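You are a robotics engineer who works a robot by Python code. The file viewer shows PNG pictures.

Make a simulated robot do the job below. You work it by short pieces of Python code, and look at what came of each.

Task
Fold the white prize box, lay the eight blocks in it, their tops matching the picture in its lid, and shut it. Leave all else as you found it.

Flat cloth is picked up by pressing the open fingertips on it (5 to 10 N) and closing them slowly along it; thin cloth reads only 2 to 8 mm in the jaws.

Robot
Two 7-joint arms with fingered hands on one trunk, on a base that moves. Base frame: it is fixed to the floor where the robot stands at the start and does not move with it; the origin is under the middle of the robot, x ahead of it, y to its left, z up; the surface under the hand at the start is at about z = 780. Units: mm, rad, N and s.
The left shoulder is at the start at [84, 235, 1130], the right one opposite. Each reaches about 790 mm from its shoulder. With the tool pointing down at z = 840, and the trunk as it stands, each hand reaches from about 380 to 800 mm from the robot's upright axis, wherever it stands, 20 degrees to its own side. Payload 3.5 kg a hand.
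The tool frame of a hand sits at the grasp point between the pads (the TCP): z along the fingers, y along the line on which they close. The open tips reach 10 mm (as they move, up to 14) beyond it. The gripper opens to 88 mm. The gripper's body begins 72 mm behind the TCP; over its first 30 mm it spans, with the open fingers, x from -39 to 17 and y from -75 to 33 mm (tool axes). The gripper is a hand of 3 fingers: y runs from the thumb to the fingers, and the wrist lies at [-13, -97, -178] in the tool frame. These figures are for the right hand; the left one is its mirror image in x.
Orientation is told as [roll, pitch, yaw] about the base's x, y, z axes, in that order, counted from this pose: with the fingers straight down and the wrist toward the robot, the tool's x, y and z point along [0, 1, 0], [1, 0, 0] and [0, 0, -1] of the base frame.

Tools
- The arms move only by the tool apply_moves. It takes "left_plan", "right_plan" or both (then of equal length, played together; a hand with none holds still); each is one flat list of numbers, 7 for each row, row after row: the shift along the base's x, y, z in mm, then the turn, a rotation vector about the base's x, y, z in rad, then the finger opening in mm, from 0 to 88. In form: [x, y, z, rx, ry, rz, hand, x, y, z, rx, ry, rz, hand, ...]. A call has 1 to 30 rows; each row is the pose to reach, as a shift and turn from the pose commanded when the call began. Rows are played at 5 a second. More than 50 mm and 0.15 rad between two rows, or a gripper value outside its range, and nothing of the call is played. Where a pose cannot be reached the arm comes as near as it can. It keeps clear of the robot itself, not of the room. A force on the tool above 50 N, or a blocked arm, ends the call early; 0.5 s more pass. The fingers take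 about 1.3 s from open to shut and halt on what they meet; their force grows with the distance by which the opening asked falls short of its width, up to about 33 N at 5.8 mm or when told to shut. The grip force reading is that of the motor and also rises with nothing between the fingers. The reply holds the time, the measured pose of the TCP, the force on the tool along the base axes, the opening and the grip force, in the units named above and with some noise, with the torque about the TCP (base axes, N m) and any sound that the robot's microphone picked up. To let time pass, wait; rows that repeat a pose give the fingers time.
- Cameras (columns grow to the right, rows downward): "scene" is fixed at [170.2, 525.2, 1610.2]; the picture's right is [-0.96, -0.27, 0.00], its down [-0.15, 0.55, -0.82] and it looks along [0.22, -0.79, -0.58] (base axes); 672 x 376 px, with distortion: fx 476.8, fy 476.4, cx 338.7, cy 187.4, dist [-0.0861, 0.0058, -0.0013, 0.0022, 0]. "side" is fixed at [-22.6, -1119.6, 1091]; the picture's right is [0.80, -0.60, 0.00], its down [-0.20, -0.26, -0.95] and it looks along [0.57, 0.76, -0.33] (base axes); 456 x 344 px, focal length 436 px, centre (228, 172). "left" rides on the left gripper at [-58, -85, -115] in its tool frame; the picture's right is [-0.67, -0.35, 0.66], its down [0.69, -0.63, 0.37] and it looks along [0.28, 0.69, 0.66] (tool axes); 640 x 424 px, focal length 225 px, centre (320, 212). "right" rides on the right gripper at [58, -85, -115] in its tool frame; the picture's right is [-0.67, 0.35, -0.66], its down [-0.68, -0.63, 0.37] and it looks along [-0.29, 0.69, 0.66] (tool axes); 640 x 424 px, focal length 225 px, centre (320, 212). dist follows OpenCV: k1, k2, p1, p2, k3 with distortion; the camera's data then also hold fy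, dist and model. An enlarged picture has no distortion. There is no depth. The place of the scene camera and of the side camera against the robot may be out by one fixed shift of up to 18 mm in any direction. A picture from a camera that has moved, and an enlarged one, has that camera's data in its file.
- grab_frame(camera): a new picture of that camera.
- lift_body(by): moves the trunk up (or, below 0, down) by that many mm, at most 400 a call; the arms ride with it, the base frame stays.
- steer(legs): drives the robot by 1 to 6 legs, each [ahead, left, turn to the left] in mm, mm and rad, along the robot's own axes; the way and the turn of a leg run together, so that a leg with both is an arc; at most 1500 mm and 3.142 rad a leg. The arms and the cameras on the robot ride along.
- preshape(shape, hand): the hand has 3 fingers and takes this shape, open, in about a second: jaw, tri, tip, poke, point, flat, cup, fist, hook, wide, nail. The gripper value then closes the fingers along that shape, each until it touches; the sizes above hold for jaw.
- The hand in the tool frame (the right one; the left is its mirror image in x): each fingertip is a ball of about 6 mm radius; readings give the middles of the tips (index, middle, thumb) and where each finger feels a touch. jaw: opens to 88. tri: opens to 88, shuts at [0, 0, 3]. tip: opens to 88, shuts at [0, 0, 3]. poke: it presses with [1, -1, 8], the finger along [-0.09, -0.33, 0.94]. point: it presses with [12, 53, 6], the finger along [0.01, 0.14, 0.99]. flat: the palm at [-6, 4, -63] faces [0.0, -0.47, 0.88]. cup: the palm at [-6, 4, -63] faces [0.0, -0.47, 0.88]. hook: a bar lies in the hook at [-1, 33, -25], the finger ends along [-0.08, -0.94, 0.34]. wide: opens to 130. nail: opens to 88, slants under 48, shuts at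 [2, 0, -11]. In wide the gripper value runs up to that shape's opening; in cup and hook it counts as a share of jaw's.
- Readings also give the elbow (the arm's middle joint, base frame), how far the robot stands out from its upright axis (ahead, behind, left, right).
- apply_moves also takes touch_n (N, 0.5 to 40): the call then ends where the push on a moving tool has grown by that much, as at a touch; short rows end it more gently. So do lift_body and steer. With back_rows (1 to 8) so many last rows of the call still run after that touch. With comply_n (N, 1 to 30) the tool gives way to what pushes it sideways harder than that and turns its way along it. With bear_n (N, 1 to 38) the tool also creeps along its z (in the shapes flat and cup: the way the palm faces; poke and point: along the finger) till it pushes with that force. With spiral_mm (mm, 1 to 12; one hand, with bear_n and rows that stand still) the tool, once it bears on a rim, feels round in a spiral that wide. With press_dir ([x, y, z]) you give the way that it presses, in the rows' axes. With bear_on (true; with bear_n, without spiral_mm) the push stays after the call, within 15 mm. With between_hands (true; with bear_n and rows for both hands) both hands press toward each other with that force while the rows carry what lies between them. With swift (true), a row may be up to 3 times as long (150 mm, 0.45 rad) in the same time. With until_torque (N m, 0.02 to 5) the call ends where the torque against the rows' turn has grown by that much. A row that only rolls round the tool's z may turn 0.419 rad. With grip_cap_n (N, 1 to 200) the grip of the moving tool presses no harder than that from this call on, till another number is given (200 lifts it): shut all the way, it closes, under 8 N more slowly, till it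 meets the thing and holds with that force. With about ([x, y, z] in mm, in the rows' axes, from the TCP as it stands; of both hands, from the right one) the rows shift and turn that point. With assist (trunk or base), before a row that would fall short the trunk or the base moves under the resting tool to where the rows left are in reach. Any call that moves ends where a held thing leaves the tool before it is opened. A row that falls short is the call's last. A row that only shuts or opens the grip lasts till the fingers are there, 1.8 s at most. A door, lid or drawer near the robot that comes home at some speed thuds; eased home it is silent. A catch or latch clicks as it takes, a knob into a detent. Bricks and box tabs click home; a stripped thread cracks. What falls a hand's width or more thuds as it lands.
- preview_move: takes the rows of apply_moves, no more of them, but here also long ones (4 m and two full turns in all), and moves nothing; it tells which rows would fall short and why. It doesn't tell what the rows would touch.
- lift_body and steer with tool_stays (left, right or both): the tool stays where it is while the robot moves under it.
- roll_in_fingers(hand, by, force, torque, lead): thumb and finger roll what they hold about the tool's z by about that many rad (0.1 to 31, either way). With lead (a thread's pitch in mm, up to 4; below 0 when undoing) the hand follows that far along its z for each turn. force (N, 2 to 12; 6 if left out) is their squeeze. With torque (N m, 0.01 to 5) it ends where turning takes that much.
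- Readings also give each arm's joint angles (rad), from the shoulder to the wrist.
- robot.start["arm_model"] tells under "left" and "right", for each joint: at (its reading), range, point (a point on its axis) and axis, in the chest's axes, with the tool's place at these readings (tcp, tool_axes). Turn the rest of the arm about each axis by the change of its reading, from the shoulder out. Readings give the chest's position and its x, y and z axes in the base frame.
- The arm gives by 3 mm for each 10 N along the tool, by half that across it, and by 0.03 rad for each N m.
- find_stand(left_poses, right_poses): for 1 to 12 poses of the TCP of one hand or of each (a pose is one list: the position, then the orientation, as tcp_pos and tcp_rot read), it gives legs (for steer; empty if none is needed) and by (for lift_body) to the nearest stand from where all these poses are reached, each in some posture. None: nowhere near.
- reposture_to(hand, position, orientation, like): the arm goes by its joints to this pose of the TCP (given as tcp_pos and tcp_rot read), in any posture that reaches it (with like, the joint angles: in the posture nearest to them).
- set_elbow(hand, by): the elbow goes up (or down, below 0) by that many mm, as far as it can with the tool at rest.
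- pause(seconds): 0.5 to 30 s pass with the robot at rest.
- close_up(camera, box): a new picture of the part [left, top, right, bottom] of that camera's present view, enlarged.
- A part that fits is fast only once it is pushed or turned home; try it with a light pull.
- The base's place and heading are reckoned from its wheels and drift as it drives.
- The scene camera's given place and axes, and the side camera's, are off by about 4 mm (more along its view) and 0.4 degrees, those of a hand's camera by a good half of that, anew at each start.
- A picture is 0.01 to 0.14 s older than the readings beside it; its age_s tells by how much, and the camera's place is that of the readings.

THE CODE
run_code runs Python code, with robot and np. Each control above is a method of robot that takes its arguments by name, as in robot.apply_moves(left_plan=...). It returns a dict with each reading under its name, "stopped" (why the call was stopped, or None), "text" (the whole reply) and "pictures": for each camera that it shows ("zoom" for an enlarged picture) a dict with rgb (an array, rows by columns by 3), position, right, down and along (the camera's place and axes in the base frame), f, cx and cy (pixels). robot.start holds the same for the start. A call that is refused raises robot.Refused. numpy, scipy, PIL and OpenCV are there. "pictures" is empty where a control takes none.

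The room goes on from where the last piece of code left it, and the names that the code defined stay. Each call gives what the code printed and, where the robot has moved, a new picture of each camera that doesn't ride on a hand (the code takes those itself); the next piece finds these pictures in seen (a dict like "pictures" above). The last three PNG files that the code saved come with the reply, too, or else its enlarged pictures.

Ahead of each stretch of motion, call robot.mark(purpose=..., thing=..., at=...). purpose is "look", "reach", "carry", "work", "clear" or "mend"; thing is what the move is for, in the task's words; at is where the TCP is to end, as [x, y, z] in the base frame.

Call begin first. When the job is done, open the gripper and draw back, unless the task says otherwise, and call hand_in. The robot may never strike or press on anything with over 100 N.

Request:
begin()

```text
The code runs in /workdir/runs/start0.
time_s: 0.0
left_tcp_pos: [515.1, -2.8, 1003.7]
left_tcp_rot: [0.003, 0.002, -0.001]
left_ft_force: [-0.1, -0.6, 0.4]
left_wrist_torque: [0.01, 0.0, -0.04]
left_grip_width: 87.3
left_grip_force: 0.0
left_shape: jaw
left_fingertips: [[-5.1, 50.0, 2.3], [8.9, 49.6, 3.1], [0.1, -50.0, 0.7]]
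left_joint angles: [1.515, 0.541, -0.925, 1.831, 1.662, -2.285, 2.183]
left_elbow: [378.9, 282.0, 1093.3]
right_tcp_pos: [156.1, -570.8, 902.3]
right_tcp_rot: [0.001, 0.001, 0.002]
right_ft_force: [-0.2, 0.3, 0.5]
right_wrist_torque: [0.02, 0.0, -0.01]
right_grip_width: 87.5
right_grip_force: 0.1
right_shape: jaw
right_fingertips: [[4.7, 49.3, 2.1], [-8.2, 49.4, 3.2], [-0.4, -49.8, 1.8]]
right_joint angles: [-0.82, 0.648, 1.169, 2.087, 2.035, -1.532, -0.079]
right_elbow: [-167.5, -415.6, 1013.6]
trunk travel left (down, up): [-200.0, 255.0]
robot x, y, heading: [-1.5, -3.3, -0.003]
stands out: [578.0, 240.0, 340.0, 637.0]
chest position: [22.8, -1.6, 1122.1]
chest axes: [[0.985, 0.0003, -0.1726], [0.0, 1.0, 0.0015], [0.1726, -0.0015, 0.985]]
at 0 s; pictures: scene, side
```

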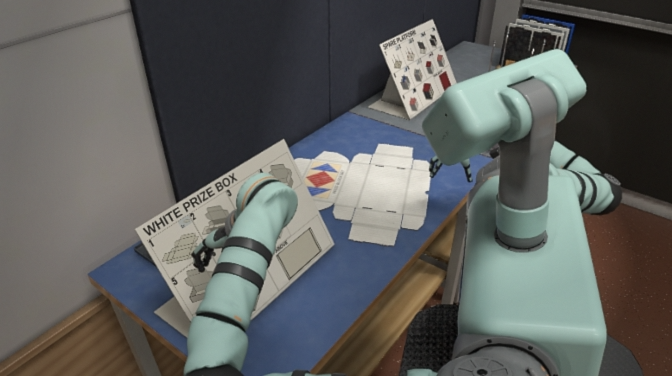

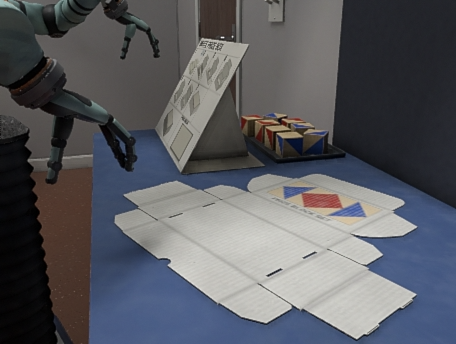

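```python
import numpy as np, cv2
from PIL import Image
print(robot.start.keys())
print(robot.start['arm_model'])
def save(p,name):
    Image.fromarray(np.asarray(p['rgb']).astype(np.uint8)).save(name)
r=robot.close_up(camera='scene',box=[130,130,350,330]); print(r['pictures']['zoom']['rgb'].shape); save(r['pictures']['zoom'],'a.png')
r=robot.close_up(camera='scene',box=[280,130,450,260]); save(r['pictures']['zoom'],'b.png')
r=robot.close_up(camera='side',box=[100,100,430,344]); save(r['pictures']['zoom'],'c.png')
print({k:v for k,v in r['pictures']['zoom'].items() if k!='rgb'})
print(r['text'])
```

```text
dict_keys(['stopped', 'text', 'time_s', 'left_tcp_pos', 'left_tcp_rot', 'left_ft_force', 'left_wrist_torque', 'left_grip_width', 'left_grip_force', 'left_shape', 'left_fingertips', 'left_joint angles', 'left_elbow', 'right_tcp_pos', 'right_tcp_rot', 'right_ft_force', 'right_wrist_torque', 'right_grip_width', 'right_grip_force', 'right_shape', 'right_fingertips', 'right_joint angles', 'right_elbow', 'trunk travel left (down, up)', 'robot x, y, heading', 'stands out', 'chest position', 'chest axes', 'pictures', 'arm_model'])
{'left': {'at': [1.5146, 0.54192, -0.92537, 1.8312, 1.66173, -2.28499, 2.18393], 'range': [[-1.15192, 2.96706], [-0.40143, 2.56563], [-2.56563, 2.56563], [0.03491, 2.51327], [-2.86234, 2.86234], [-2.86234, 2.86234], [-3.00197, 3.00197]], 'point': [[37.9, 174.7, 0.7], [57.8, 236.6, 18.6], [145.3, 258.7, 20.4], [356.2, 283.8, 34.3], [381.8, 197.2, 66.6], [375.4, 13.1, 128.7], [415.6, 13.0, 91.2]], 'axis': [[0.0003, -0.9558, -0.2941], [0.0544, -0.2937, 0.9544], [-0.9694, -0.2447, -0.0201], [0.1006, -0.3212, -0.9416], [0.0332, 0.947, -0.3195], [-0.8488, 0.4982, -0.1771], [-0.7308, 0.0015, 0.6826]], 'slides': [False, False, False, False, False, False, False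], 'tcp': [501.5, 0.1, -29.7], 'tool_axes': [[0.0002, 1.0, -0.002], [0.985, 0.0001, 0.1728], [0.1728, -0.002, -0.985]]}, 'right': {'at': [-0.8203, 0.64752, 1.1692, 2.08741, 2.03558, -1.53222, -0.07819], 'range': [[-1.15192, 2.96706], [-0.40143, 2.56563], [-2.56563, 2.56563], [0.03491, 2.51327], [-2.86234, 2.86234], [-2.86234, 2.86234], [-3.00197, 3.00197]], 'point': [[37.8, -171.3, 1.2], [23.2, -236.8, 7.3], [-38.8, -283.4, -39.0], [-169.3, -416.5, -141.5], [-109.1, -485.7, -113.5], [40.6, -579.6, -32.4], [80.8, -579.7, -69.9]], 'axis': [[-0.0008, -0.9549, 0.2969], [-0.6831, 0.2174, 0.6972], [-0.6869, -0.5155, -0.5123], [-0.5318, -0.124, 0.8377], [0.77, -0.4826, 0.4174], [0.3186, -0.8644, -0.3889], [0.731, -0.0022, -0.6824]], 'slides': [False, False, False, False, False, False, False], 'tcp': [166.8, -567.3, -190.8], 'tool_axes': [[0.001, 1.0, -0.0021], [0.9849, -0.0006, 0.1731], [0.1731, -0.0023, -0.9849]]}}
(378, 672, 3)
{'position': array([  -22.6, -1119.6,  1091. ]), 'right': array([ 0.7996, -0.6005,  0.    ]), 'down': array([-0.1954, -0.2602, -0.9456]), 'along': array([ 0.5678,  0.7561, -0.3254]), 'f': 601.9, 'cx': 176.9, 'cy': 106.3, 'age_s': 0.1}
1.38 times; it has an f, cx and cy of its own
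at 0 s; pictures: a.png, b.png, c.png
```

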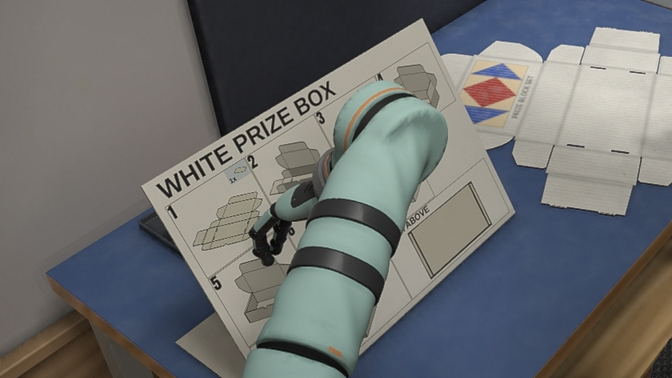

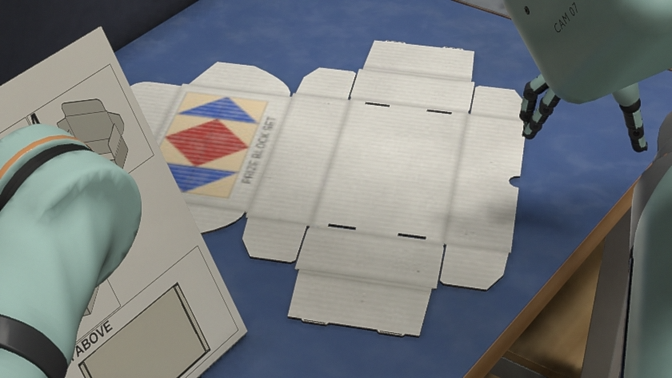

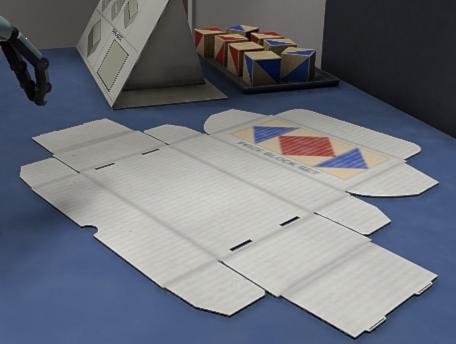

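```python
for c in ['left','right']:
    r=robot.grab_frame(camera=c); save(r['pictures'][c],c+'.png'); print({k:v for k,v in r['pictures'][c].items() if k!='rgb'})
r=robot.close_up(camera='side',box=[235,100,355,175]); save(r['pictures']['zoom'],'c.png')
```

```text
{'position': array([ 429.5,  -60.9, 1118.9]), 'right': array([-0.3509, -0.6695, -0.6548]), 'down': array([-0.6296,  0.6862, -0.3643]), 'along': array([ 0.6931,  0.2844, -0.6623]), 'f': 224.8, 'cx': 320.0, 'cy': 212.0, 'age_s': 0.016}
{'position': array([  72.2, -510.4, 1015.8]), 'right': array([ 0.3493, -0.6708,  0.6543]), 'down': array([-0.6302, -0.6849, -0.3657]), 'along': array([ 0.6934, -0.2846, -0.662 ]), 'f': 224.8, 'cx': 320.0, 'cy': 212.0, 'age_s': 0.039}
at 0 s; pictures: left.png, right.png, c.png
```

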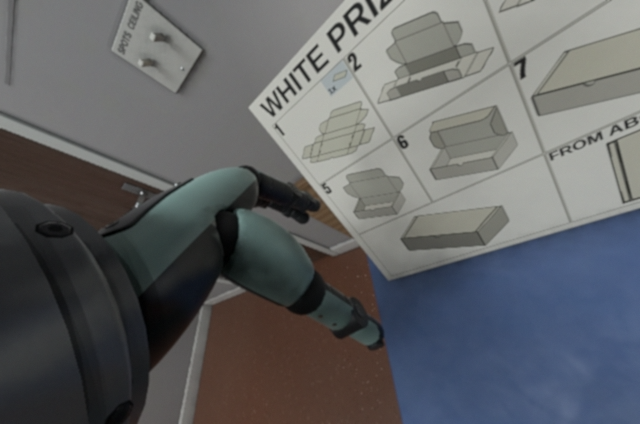

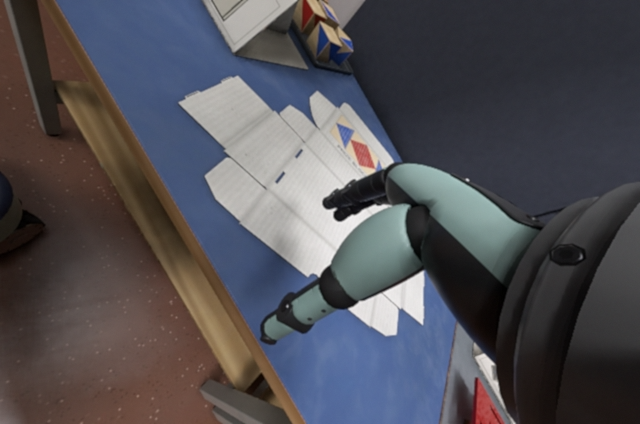

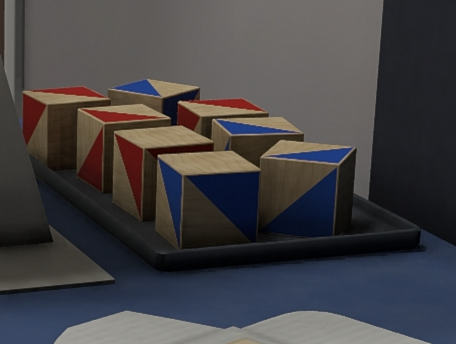

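```python
def proj(p,P):
    P=np.asarray(P,float); d=P-np.asarray(p['position'])
    x=d@np.asarray(p['right']); y=d@np.asarray(p['down']); z=d@np.asarray(p['along'])
    z=np.where(z>1e-3,z,1e-3)
    a=x/z;b=y/z
    if 'dist' in p and p['dist'] is not None:
        k1,k2,p1,p2,k3=p['dist']; r2=a*a+b*b; g=1+k1*r2+k2*r2*r2+k3*r2**3
        a,b=a*g+2*p1*a*b+p2*(r2+2*a*a), b*g+p1*(r2+2*b*b)+2*p2*a*b
    return np.stack([p['cx']+p['f']*a,p['cy']+p.get('fy',p['f'])*b],-1)
def ray(p,uv):
    a=(uv[0]-p['cx'])/p['f']; b=(uv[1]-p['cy'])/p.get('fy',p['f'])
    if 'dist' in p and p['dist'] is not None:
        a,b=cv2.undistortPoints(np.array([[[a,b]]],float),np.eye(3),np.array(p['dist'],float))[0,0]
    d=a*np.asarray(p['right'])+b*np.asarray(p['down'])+np.asarray(p['along'])
    return np.asarray(p['position'],float),d/np.linalg.norm(d)
def hit(p,uv,z):
    o,d=ray(p,uv); return o+d*(z-o[2])/d[2]
def tri(obs):
    A=np.zeros((3,3));b=np.zeros(3);L=[]
    for p,uv in obs:
        o,d=ray(p,uv);M=np.eye(3)-np.outer(d,d);A+=M;b+=M@o;L.append((o,M))
    X=np.linalg.solve(A,b);return X,[round(float(np.linalg.norm(M@(X-o))),1) for o,M in L]
def ortho(p,x0,x1,y0,y1,z,s=1.5,grid=50):
    # picture: up=+x, left=+y
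    H=int((x1-x0)*s);W=int((y1-y0)*s)
    xs=x1-(np.arange(H)+.5)/s; ys=y1-(np.arange(W)+.5)/s
    X,Y=np.meshgrid(xs,ys,indexing='ij')
    uv=proj(p,np.stack([X,Y,np.full_like(X,z)],-1)).astype(np.float32)
    im=cv2.remap(np.asarray(p['rgb']).astype(np.uint8),uv[...,0]-PXO,uv[...,1]-PXO,cv2.INTER_CUBIC)
    if grid:
        ov=im.copy()
        for x in range(int(np.ceil(x0/grid))*grid,int(x1)+1,grid):
            v=int((x1-x)*s);cv2.line(ov,(0,v),(W,v),(0,255,0),1);cv2.putText(im,str(x),(2,v-2),0,0.4,(255,255,0),1);cv2.putText(ov,str(x),(2,v-2),0,0.4,(255,255,0),1)
        for y in range(int(np.ceil(y0/grid))*grid,int(y1)+1,grid):
            u=int((y1-y)*s);cv2.line(ov,(u,0),(u,H),(0,255,0),1);cv2.putText(im,str(y),(u+2,12),0,0.4,(255,255,0),1);cv2.putText(ov,str(y),(u+2,12),0,0.4,(255,255,0),1)
        im=cv2.addWeighted(im,0.7,ov,0.3,0)
    return im
PXO=0.5
def sv(im,name): Image.fromarray(im).save(name)
def zoom(cam,box): return robot.close_up(camera=cam,box=box)['pictures']['zoom']
def grab(cam): return robot.grab_frame(camera=cam)['pictures'][cam]
S0=grab('scene');D0=grab('side');R0=grab('right');L0=grab('left')
print({k:v for k,v in S0.items() if k!='rgb'})
sv(ortho(S0,0,900,-1100,400,780,0.8,100),'a.png')
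sv(ortho(D0,0,900,-1100,400,780,0.8,100),'b.png')
sv(ortho(R0,0,900,-1100,400,780,0.8,100),'c.png')
```

```text
{'position': array([ 170.2,  525.2, 1610.2]), 'right': array([-0.9633, -0.2684,  0.    ]), 'down': array([-0.1545,  0.5545, -0.8177]), 'along': array([ 0.2195, -0.7877, -0.5757]), 'f': 476.8, 'cx': 338.7, 'cy': 187.4, 'fy': 476.4, 'dist': array([-0.0861,  0.0058, -0.0013,  0.0022,  0.    ]), 'model': 'radial', 'age_s': 0.073}
at 0 s; pictures: a.png, b.png, c.png
```

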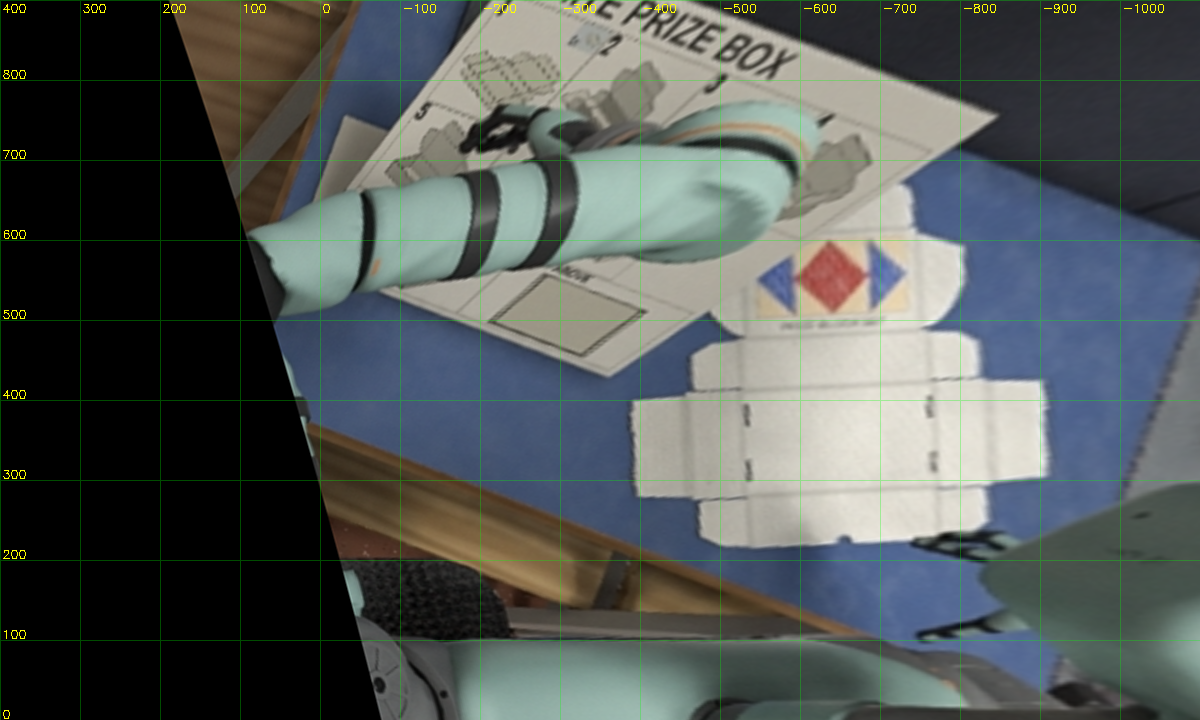

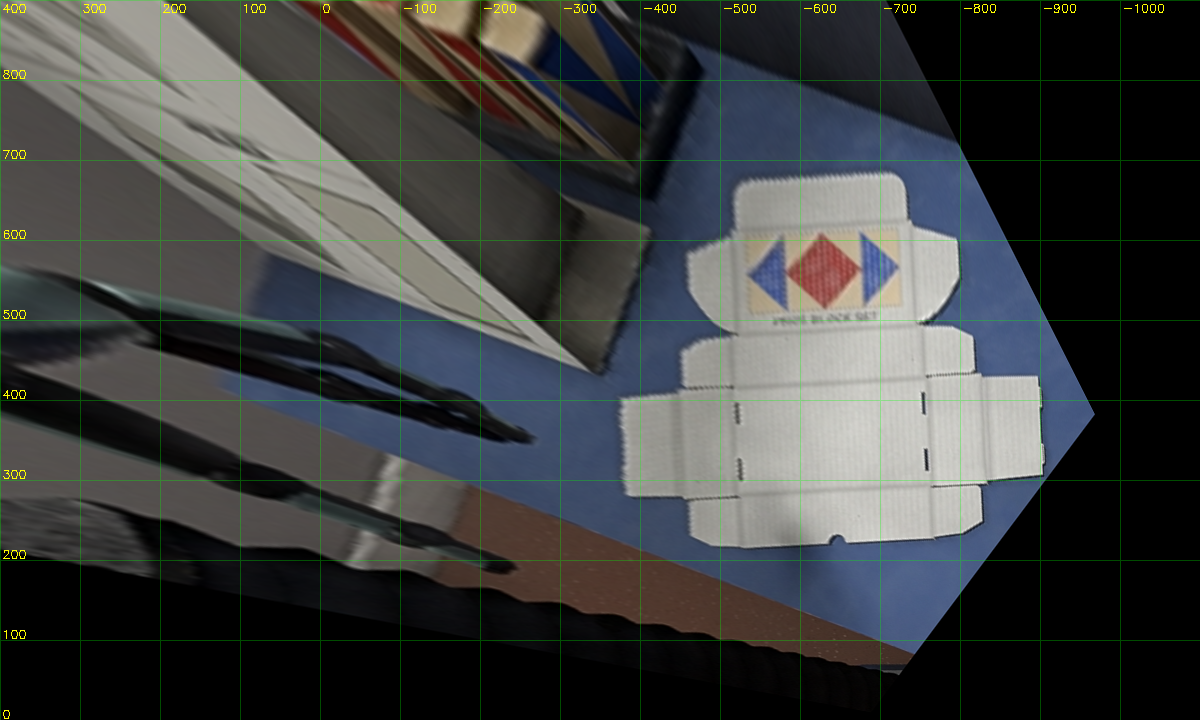

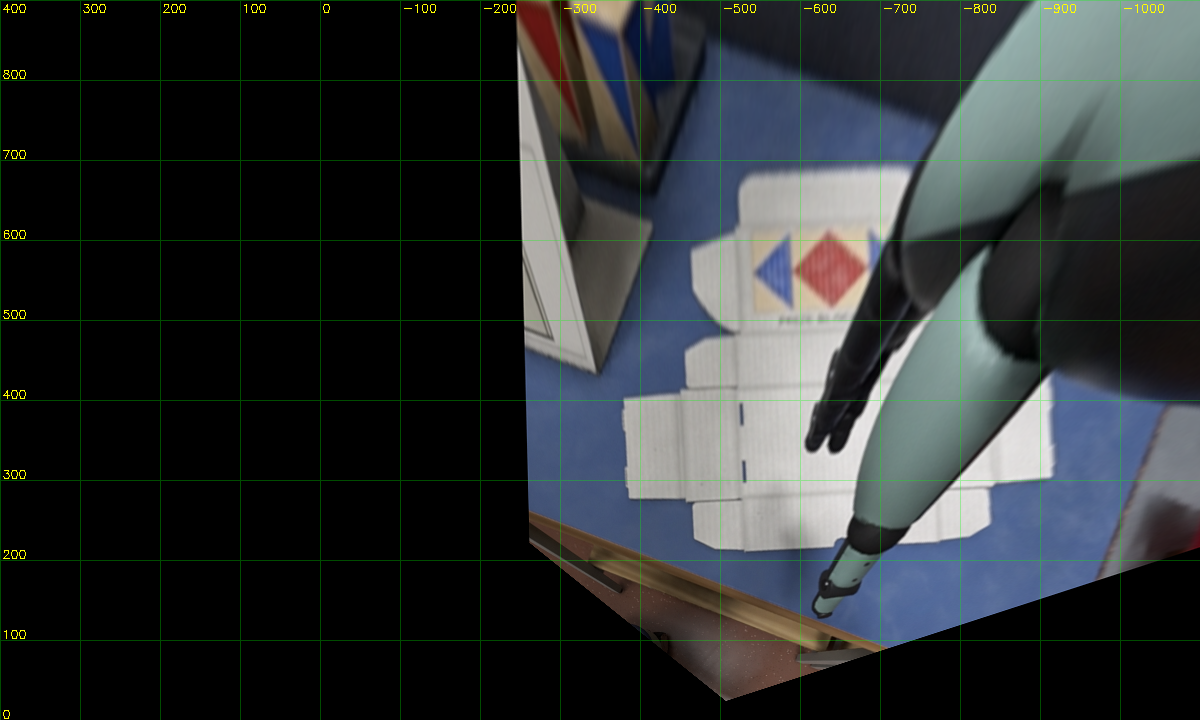

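```python
def tiles(cam,box,nx,ny):
    l,t,r,b=box;out=[]
    w=(r-l)/nx;h=(b-t)/ny
    for i in range(nx):
        for j in range(ny):
            out.append(zoom(cam,[int(max(0,l+i*w-3)),int(max(0,t+j*h-3)),int(l+(i+1)*w+3),int(t+(j+1)*h+3)]))
    return out
def planemos(ps,O,U,V,w,h,s):
    # O top-left, U right, V down
    H=int(h*s);W=int(w*s)
    a,b=np.meshgrid((np.arange(W)+.5)/s,(np.arange(H)+.5)/s)
    P=np.asarray(O,float)+a[...,None]*np.asarray(U,float)+b[...,None]*np.asarray(V,float)
    im=np.zeros((H,W,3),np.uint8);best=np.zeros((H,W))
    for p in ps:
        uv=proj(p,P).astype(np.float32);hh,ww=p['rgb'].shape[:2]
        m=np.minimum(np.minimum(uv[...,0],ww-uv[...,0]),np.minimum(uv[...,1],hh-uv[...,1]))
        t=cv2.remap(np.asarray(p['rgb']).astype(np.uint8),uv[...,0]-PXO,uv[...,1]-PXO,cv2.INTER_CUBIC)
        k=m>best; im[k]=t[k];best[k]=m[k]
    return im
def mos(ps,x0,x1,y0,y1,z,s=2,grid=50):
    im=planemos(ps,[x1,y1,z],[0,-1,0],[-1,0,0],y1-y0,x1-x0,s);H,W=im.shape[:2]
    if grid:
        ov=im.copy()
        for x in range(int(np.ceil(x0/grid))*grid,int(x1)+1,grid):
            v=int((x1-x)*s);cv2.line(ov,(0,v),(W,v),(0,255,0),1);cv2.putText(im,str(x),(2,v-2),0,0.4,(255,255,0),1);cv2.putText(ov,str(x),(2,v-2),0,0.4,(255,255,0),1)
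        for y in range(int(np.ceil(y0/grid))*grid,int(y1)+1,grid):
            u=int((y1-y)*s);cv2.line(ov,(u,0),(u,H),(0,255,0),1);cv2.putText(im,str(y),(u+2,12),0,0.4,(255,255,0),1);cv2.putText(ov,str(y),(u+2,12),0,0.4,(255,255,0),1)
        im=cv2.addWeighted(im,0.75,ov,0.25,0)
    return im
TS=tiles('scene',[285,135,445,255],2,3)
TD=tiles('side',[105,165,425,340],4,3)
TR=tiles('right',[170,65,440,345],2,3)
sv(mos(TS,190,710,-940,-350,782),'a.png');sv(mos(TD,190,710,-940,-350,782),'b.png');sv(mos(TR,190,710,-940,-350,782),'c.png')
```

```text
at 0 s; pictures: a.png, b.png, c.png
```

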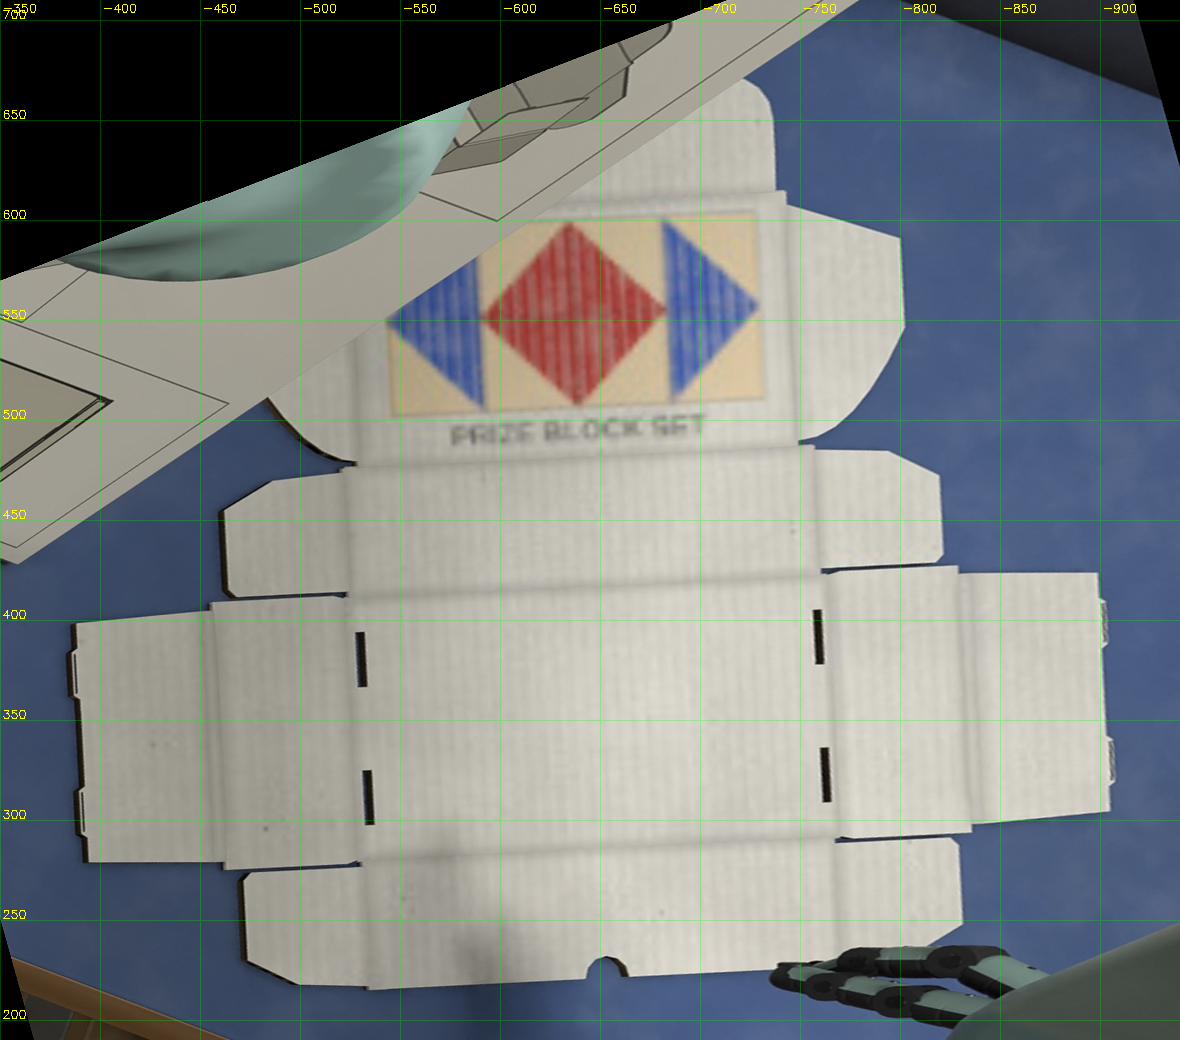

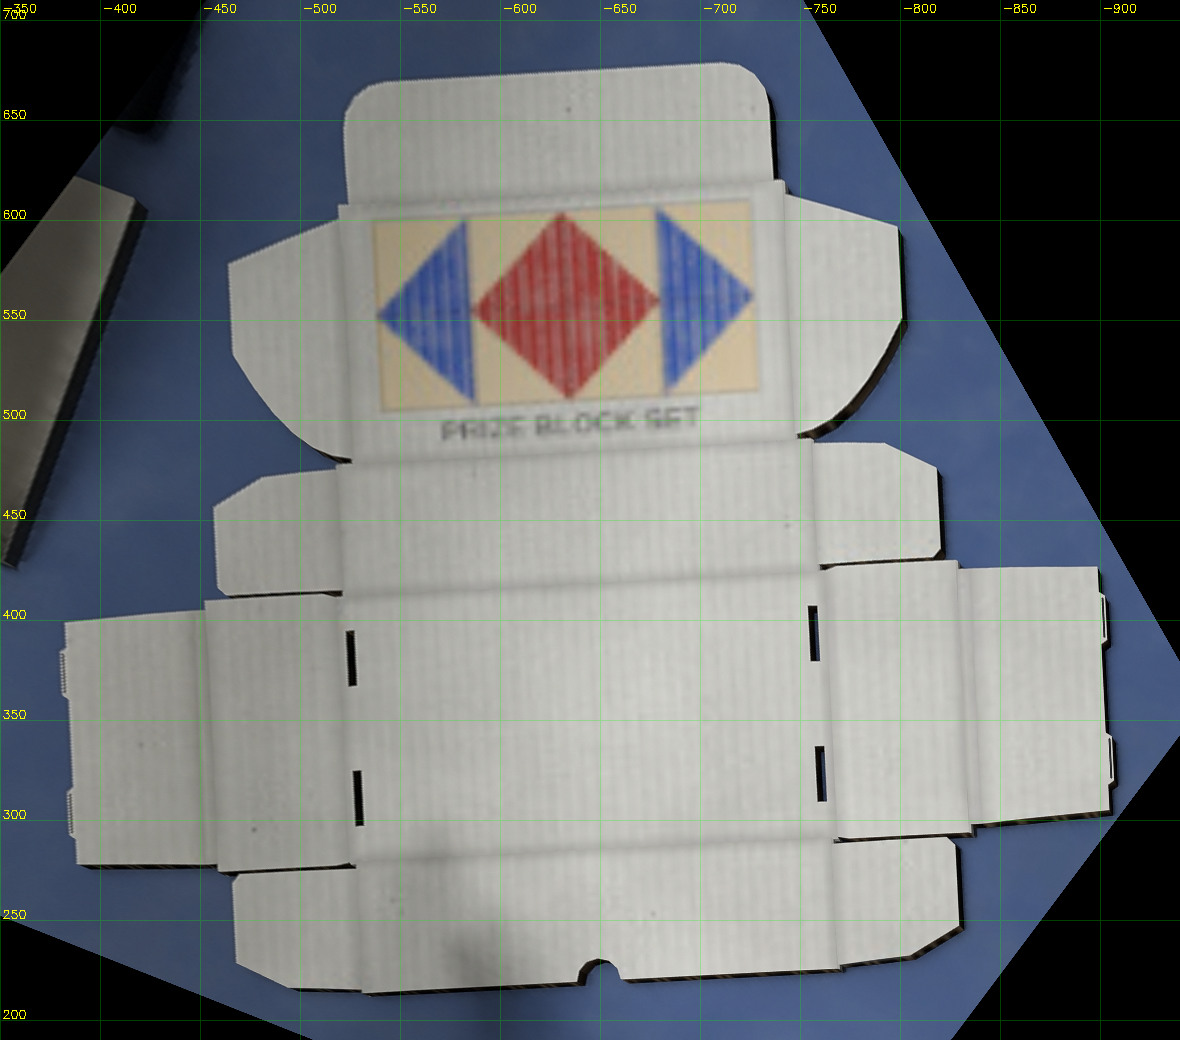

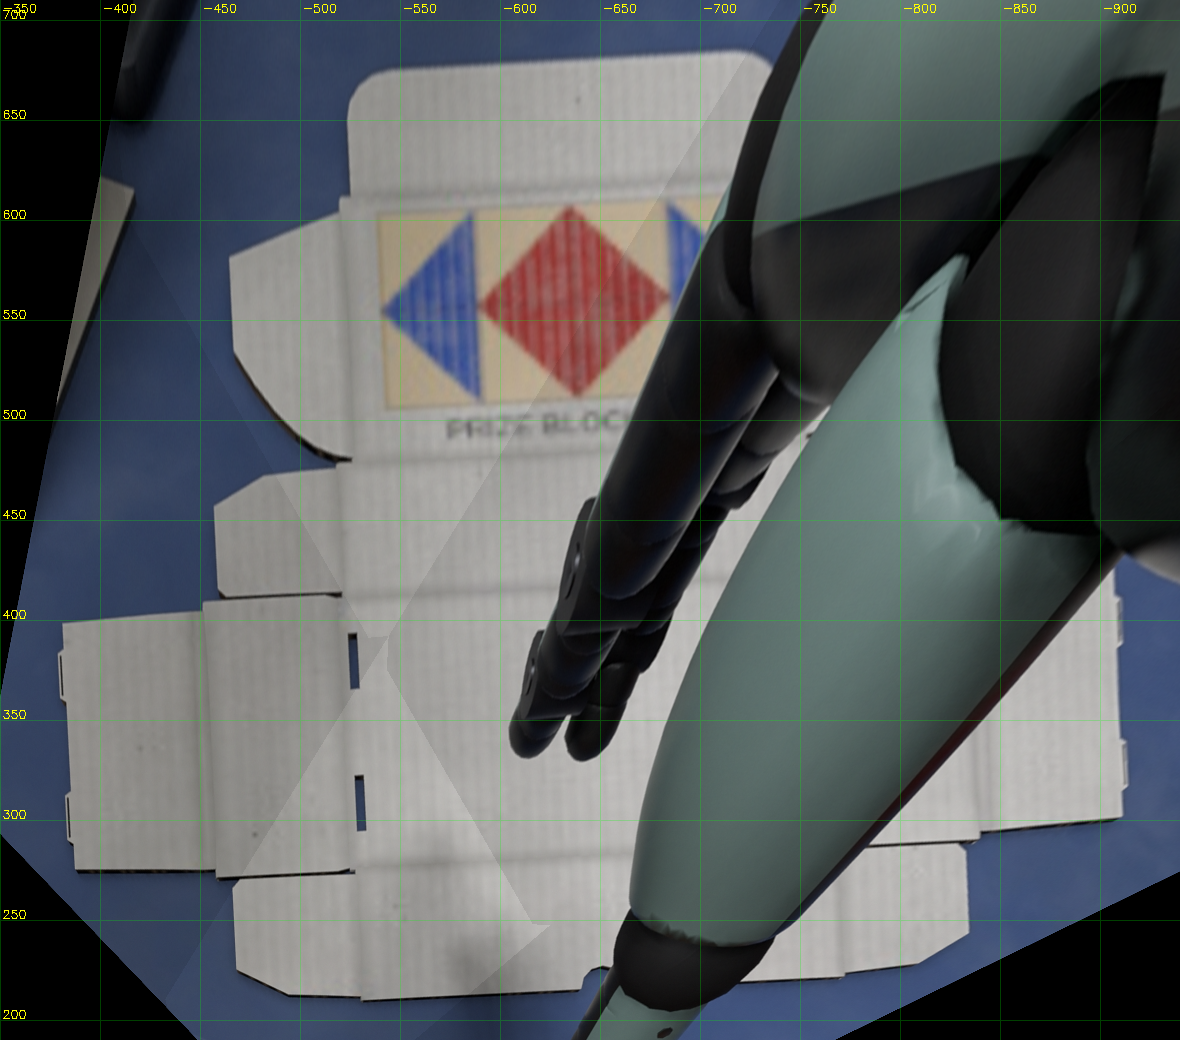

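```python
a=zoom('left',[280,0,520,170]);save(a,'a.png')
b=zoom('left',[330,90,640,290]);save(b,'b.png')
c=zoom('side',[150,30,260,180]);save(c,'c.png')
```

```text
at 0 s; pictures: a.png, b.png, c.png
```

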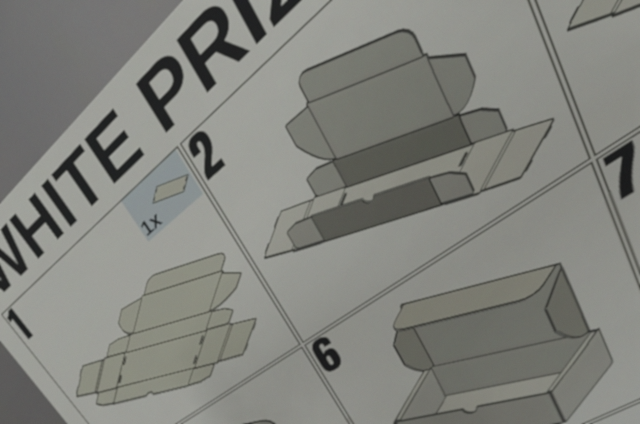

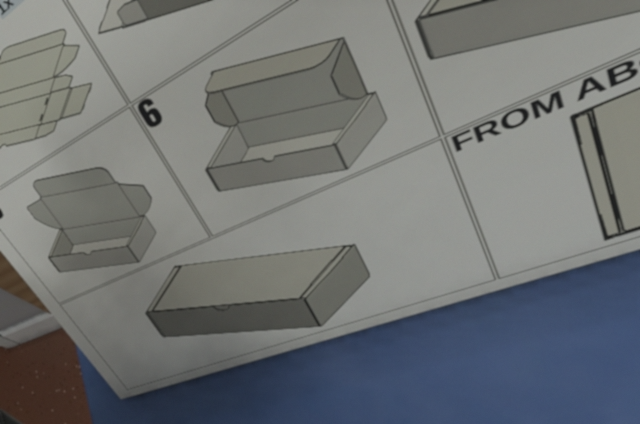

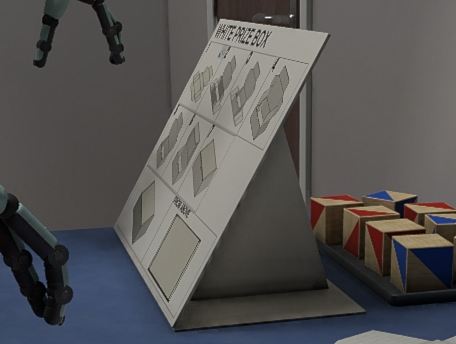

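```python
sa=zoom('scene',[130,130,350,330])
# corners: TL, TR, BR
TL,e1=tri([(sa,(141,185)),(c,(220,19)),(L0,(249,106))])
TRr,e2=tri([(sa,(421,19)),(c,(329,34))])
BR,e3=tri([(sa,(515,212)),(c,(172,328))])
BL,e4=tri([(L0,(388,280)),(c,(113,228))])
print(TL,e1,TRr,e2,BR,e3,BL,e4)
U=(TRr-TL);w=np.linalg.norm(U);U/=w;V=BR-TRr;h=np.linalg.norm(V);V/=h;print(w,h,U@V)
sv(planemos(tiles('side',[150,35,255,180],2,4),TL,U,V,w,h,2.5),'a.png')
sv(planemos(tiles('scene',[135,135,340,330],3,4),TL,U,V,w,h,2.5),'b.png')
sv(planemos(tiles('left',[245,3,636,285],3,3),TL,U,V,w,h,2.5),'c.png')
```

```text
[ 712.52260962  -15.1371097  1046.56822973] [1.5, 1.6, 1.6] [ 567.87000446 -404.32349175 1046.48652493] [0.7, 0.7] [ 426.27324251 -354.08103073  785.90001921] [0.9, 0.9] [568.41289885  37.83540606 785.09297884] [2.6, 2.6]
415.19925678308033 300.79773078995174 0.007606233264556197
at 0 s; pictures: a.png, b.png, c.png
```

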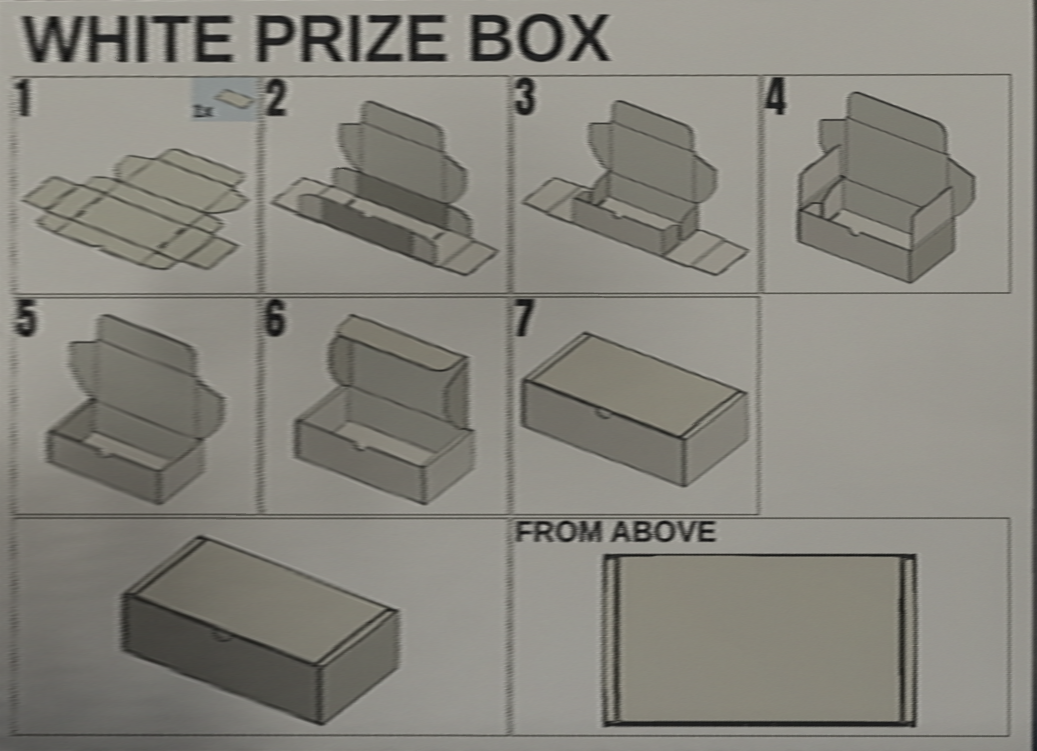

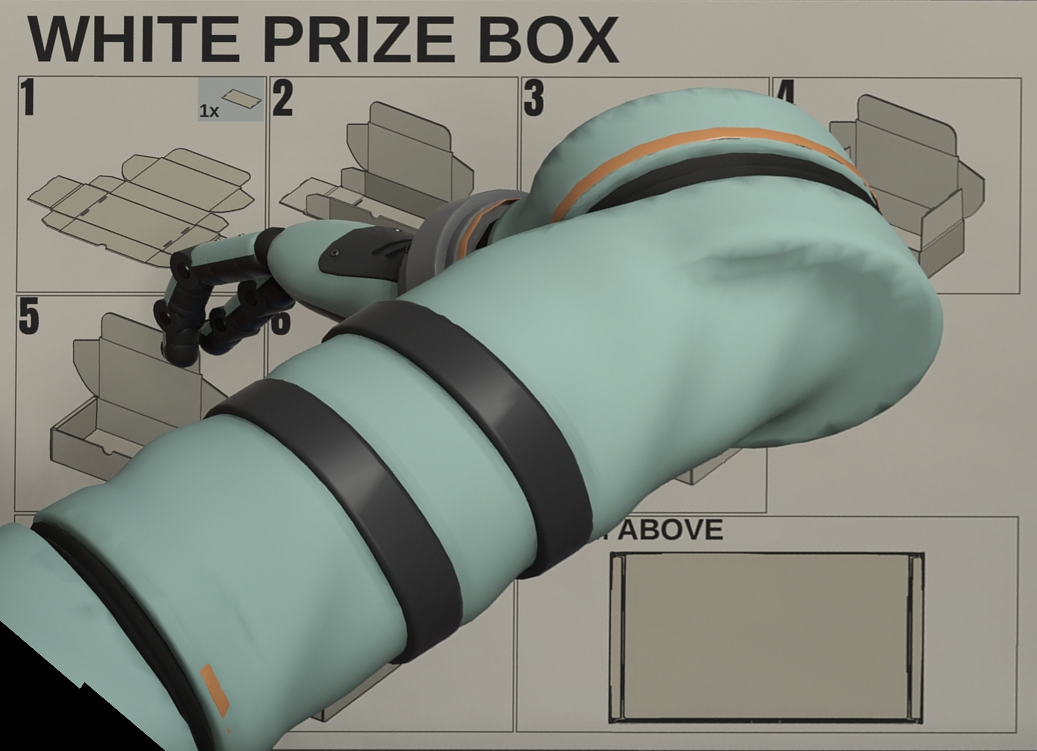

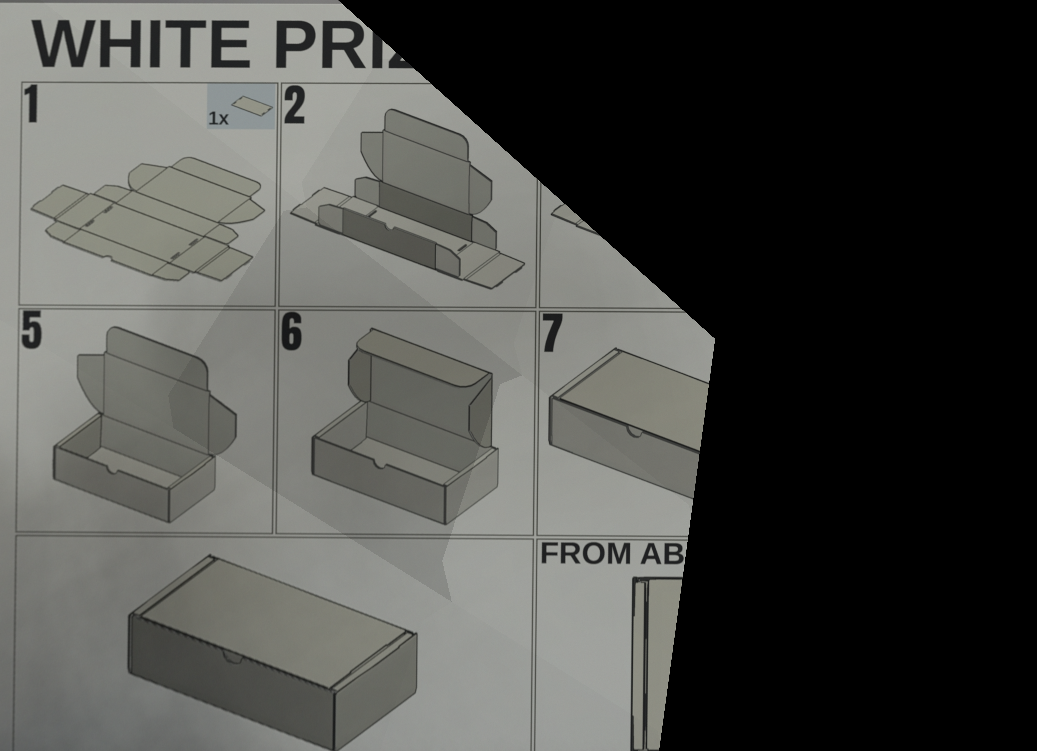

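```python
zb=zoom('side',[238,105,350,170]);save(zb,'a.png')
zr=zoom('right',[275,0,375,85]);save(zr,'b.png')
zs=zoom('scene',[70,200,230,320]);save(zs,'c.png')
n=np.array([np.cos(np.radians(-21)),np.sin(np.radians(-21)),0]);t=np.array([-n[1],n[0],0])
def nt(P): return np.round([P@n,P@t,P[2]],1)
for uv in [(88,275),(135,248),(160,270),(150,316),(330,122),(350,112),(463,42),(495,48),(470,195),(290,375)]:
    P=hit(S0,uv,780);print(uv,P.round(),nt(P))
```

```text
(88, 275) [980. -84. 780.] [945.2 273.  780. ]
(135, 248) [ 925. -203.  780.] [936.  141.6 780. ]
(160, 270) [ 816. -152.  780.] [815.9 150.6 780. ]
(150, 316) [758. -19. 780.] [714.1 254.  780. ]
(330, 122) [  633. -1014.   780.] [ 954.5 -719.8  780. ]
(350, 112) [  582. -1116.   780.] [ 943.2 -833.5  780. ]
(463, 42) [  204. -2119.   780.] [  950.3 -1905.    780. ]
(495, 48) [   34. -2070.   780.] [  773.6 -1920.7   780. ]
(470, 195) [ 100. -677.  780.] [ 336.4 -596.4  780. ]
(290, 375) [407.  31. 780.] [369.2 174.9 780. ]
at 0 s; pictures: a.png, b.png, c.png
```

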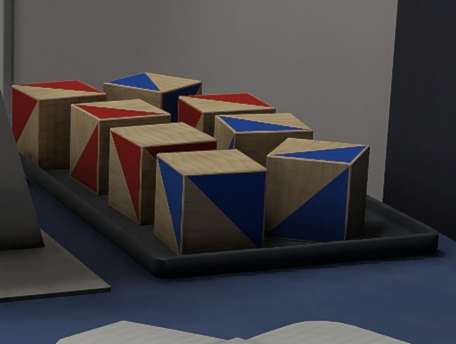

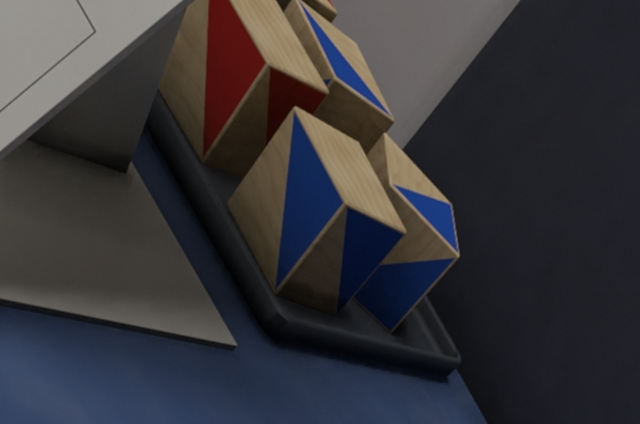

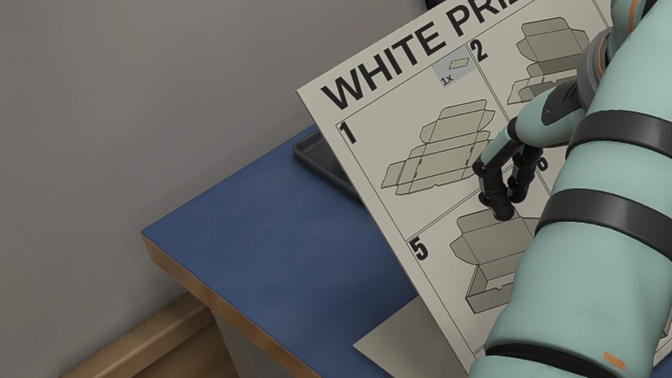

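```python
for a,b in [((156,152),(296,107)),((184,175),(345,206)),((266,171),(405,231)),((184,254),(276,293)),((140,148),(268,66)),((350,164),(457,256)),((155,262),(283,322)),((438,237),(460,359))]:
    P,e=tri([(zb,a),(zr,b)]);print(P.round(1),nt(P),e)
TB=tiles('side',[240,108,345,165],2,2)
def mosnt(ps,n0,n1,t0,t1,z,s=3,grid=50):
    im=planemos(ps,n*n1+t*t1+[0,0,z],-t,-n,t1-t0,n1-n0,s);H,W=im.shape[:2]
    ov=im.copy()
    for x in range(int(np.ceil(n0/grid))*grid,int(n1)+1,grid):
        v=int((n1-x)*s);cv2.line(ov,(0,v),(W,v),(0,255,0),1);cv2.putText(ov,str(x),(2,v-2),0,0.4,(255,255,0),1);cv2.putText(im,str(x),(2,v-2),0,0.4,(255,255,0),1)
    for y in range(int(np.ceil(t0/grid))*grid,int(t1)+1,grid):
        u=int((t1-y)*s);cv2.line(ov,(u,0),(u,H),(0,255,0),1);cv2.putText(ov,str(y),(u+2,12),0,0.4,(255,255,0),1);cv2.putText(im,str(y),(u+2,12),0,0.4,(255,255,0),1)
    return cv2.addWeighted(im,0.75,ov,0.25,0)
sv(mosnt(TB,720,960,-190,180,833),'a.png')
save(zoom('right',[310,165,400,230]),'b.png')
save(zoom('side',[90,105,160,190]),'c.png')
```

```text
[ 695.3 -360.5  836.6] [778.3 -87.3 836.6] [0.9, 0.9]
[ 674.9 -406.   834.8] [ 775.6 -137.2  834.8] [0.7, 0.7]
[ 721.  -426.4  835.3] [ 825.9 -139.7  835.3] [1.8, 1.8]
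[ 678.3 -405.2  785.8] [ 778.4 -135.2  785.8] [0.1, 0.1]
[ 701.7 -339.5  834.6] [776.8 -65.4 834.6] [1.5, 1.5]
[ 769.3 -447.3  835.9] [ 878.5 -141.9  835.9] [1.3, 1.3]
[ 639.8 -421.9  793.6] [ 748.5 -164.6  793.6] [1.3, 1.3]
[ 811.9 -482.3  793.3] [ 930.8 -159.3  793.3] [2.6, 2.6]
at 0 s; pictures: a.png, b.png, c.png
```

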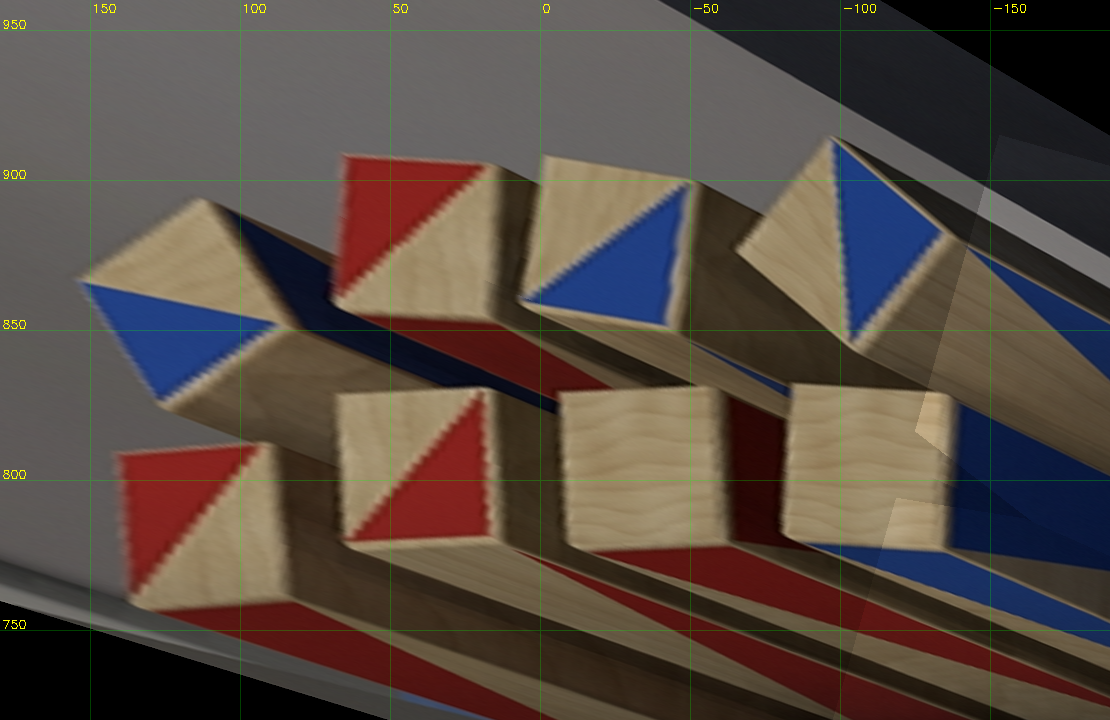

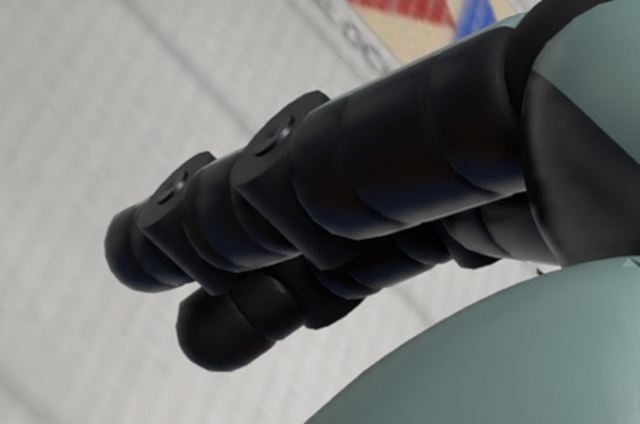

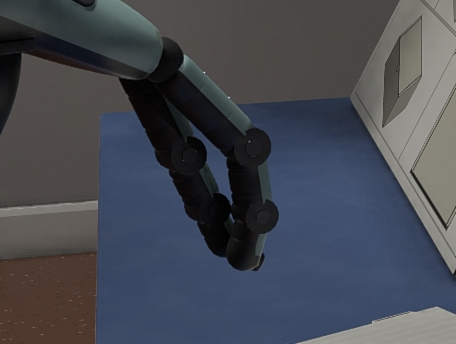

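```python
save(zoom('scene',[330,180,672,376]),'a.png')
save(zoom('right',[0,0,330,424]),'b.png')
save(zoom('scene',[340,0,620,160]),'c.png')
```

```text
at 0 s; pictures: a.png, b.png, c.png
```

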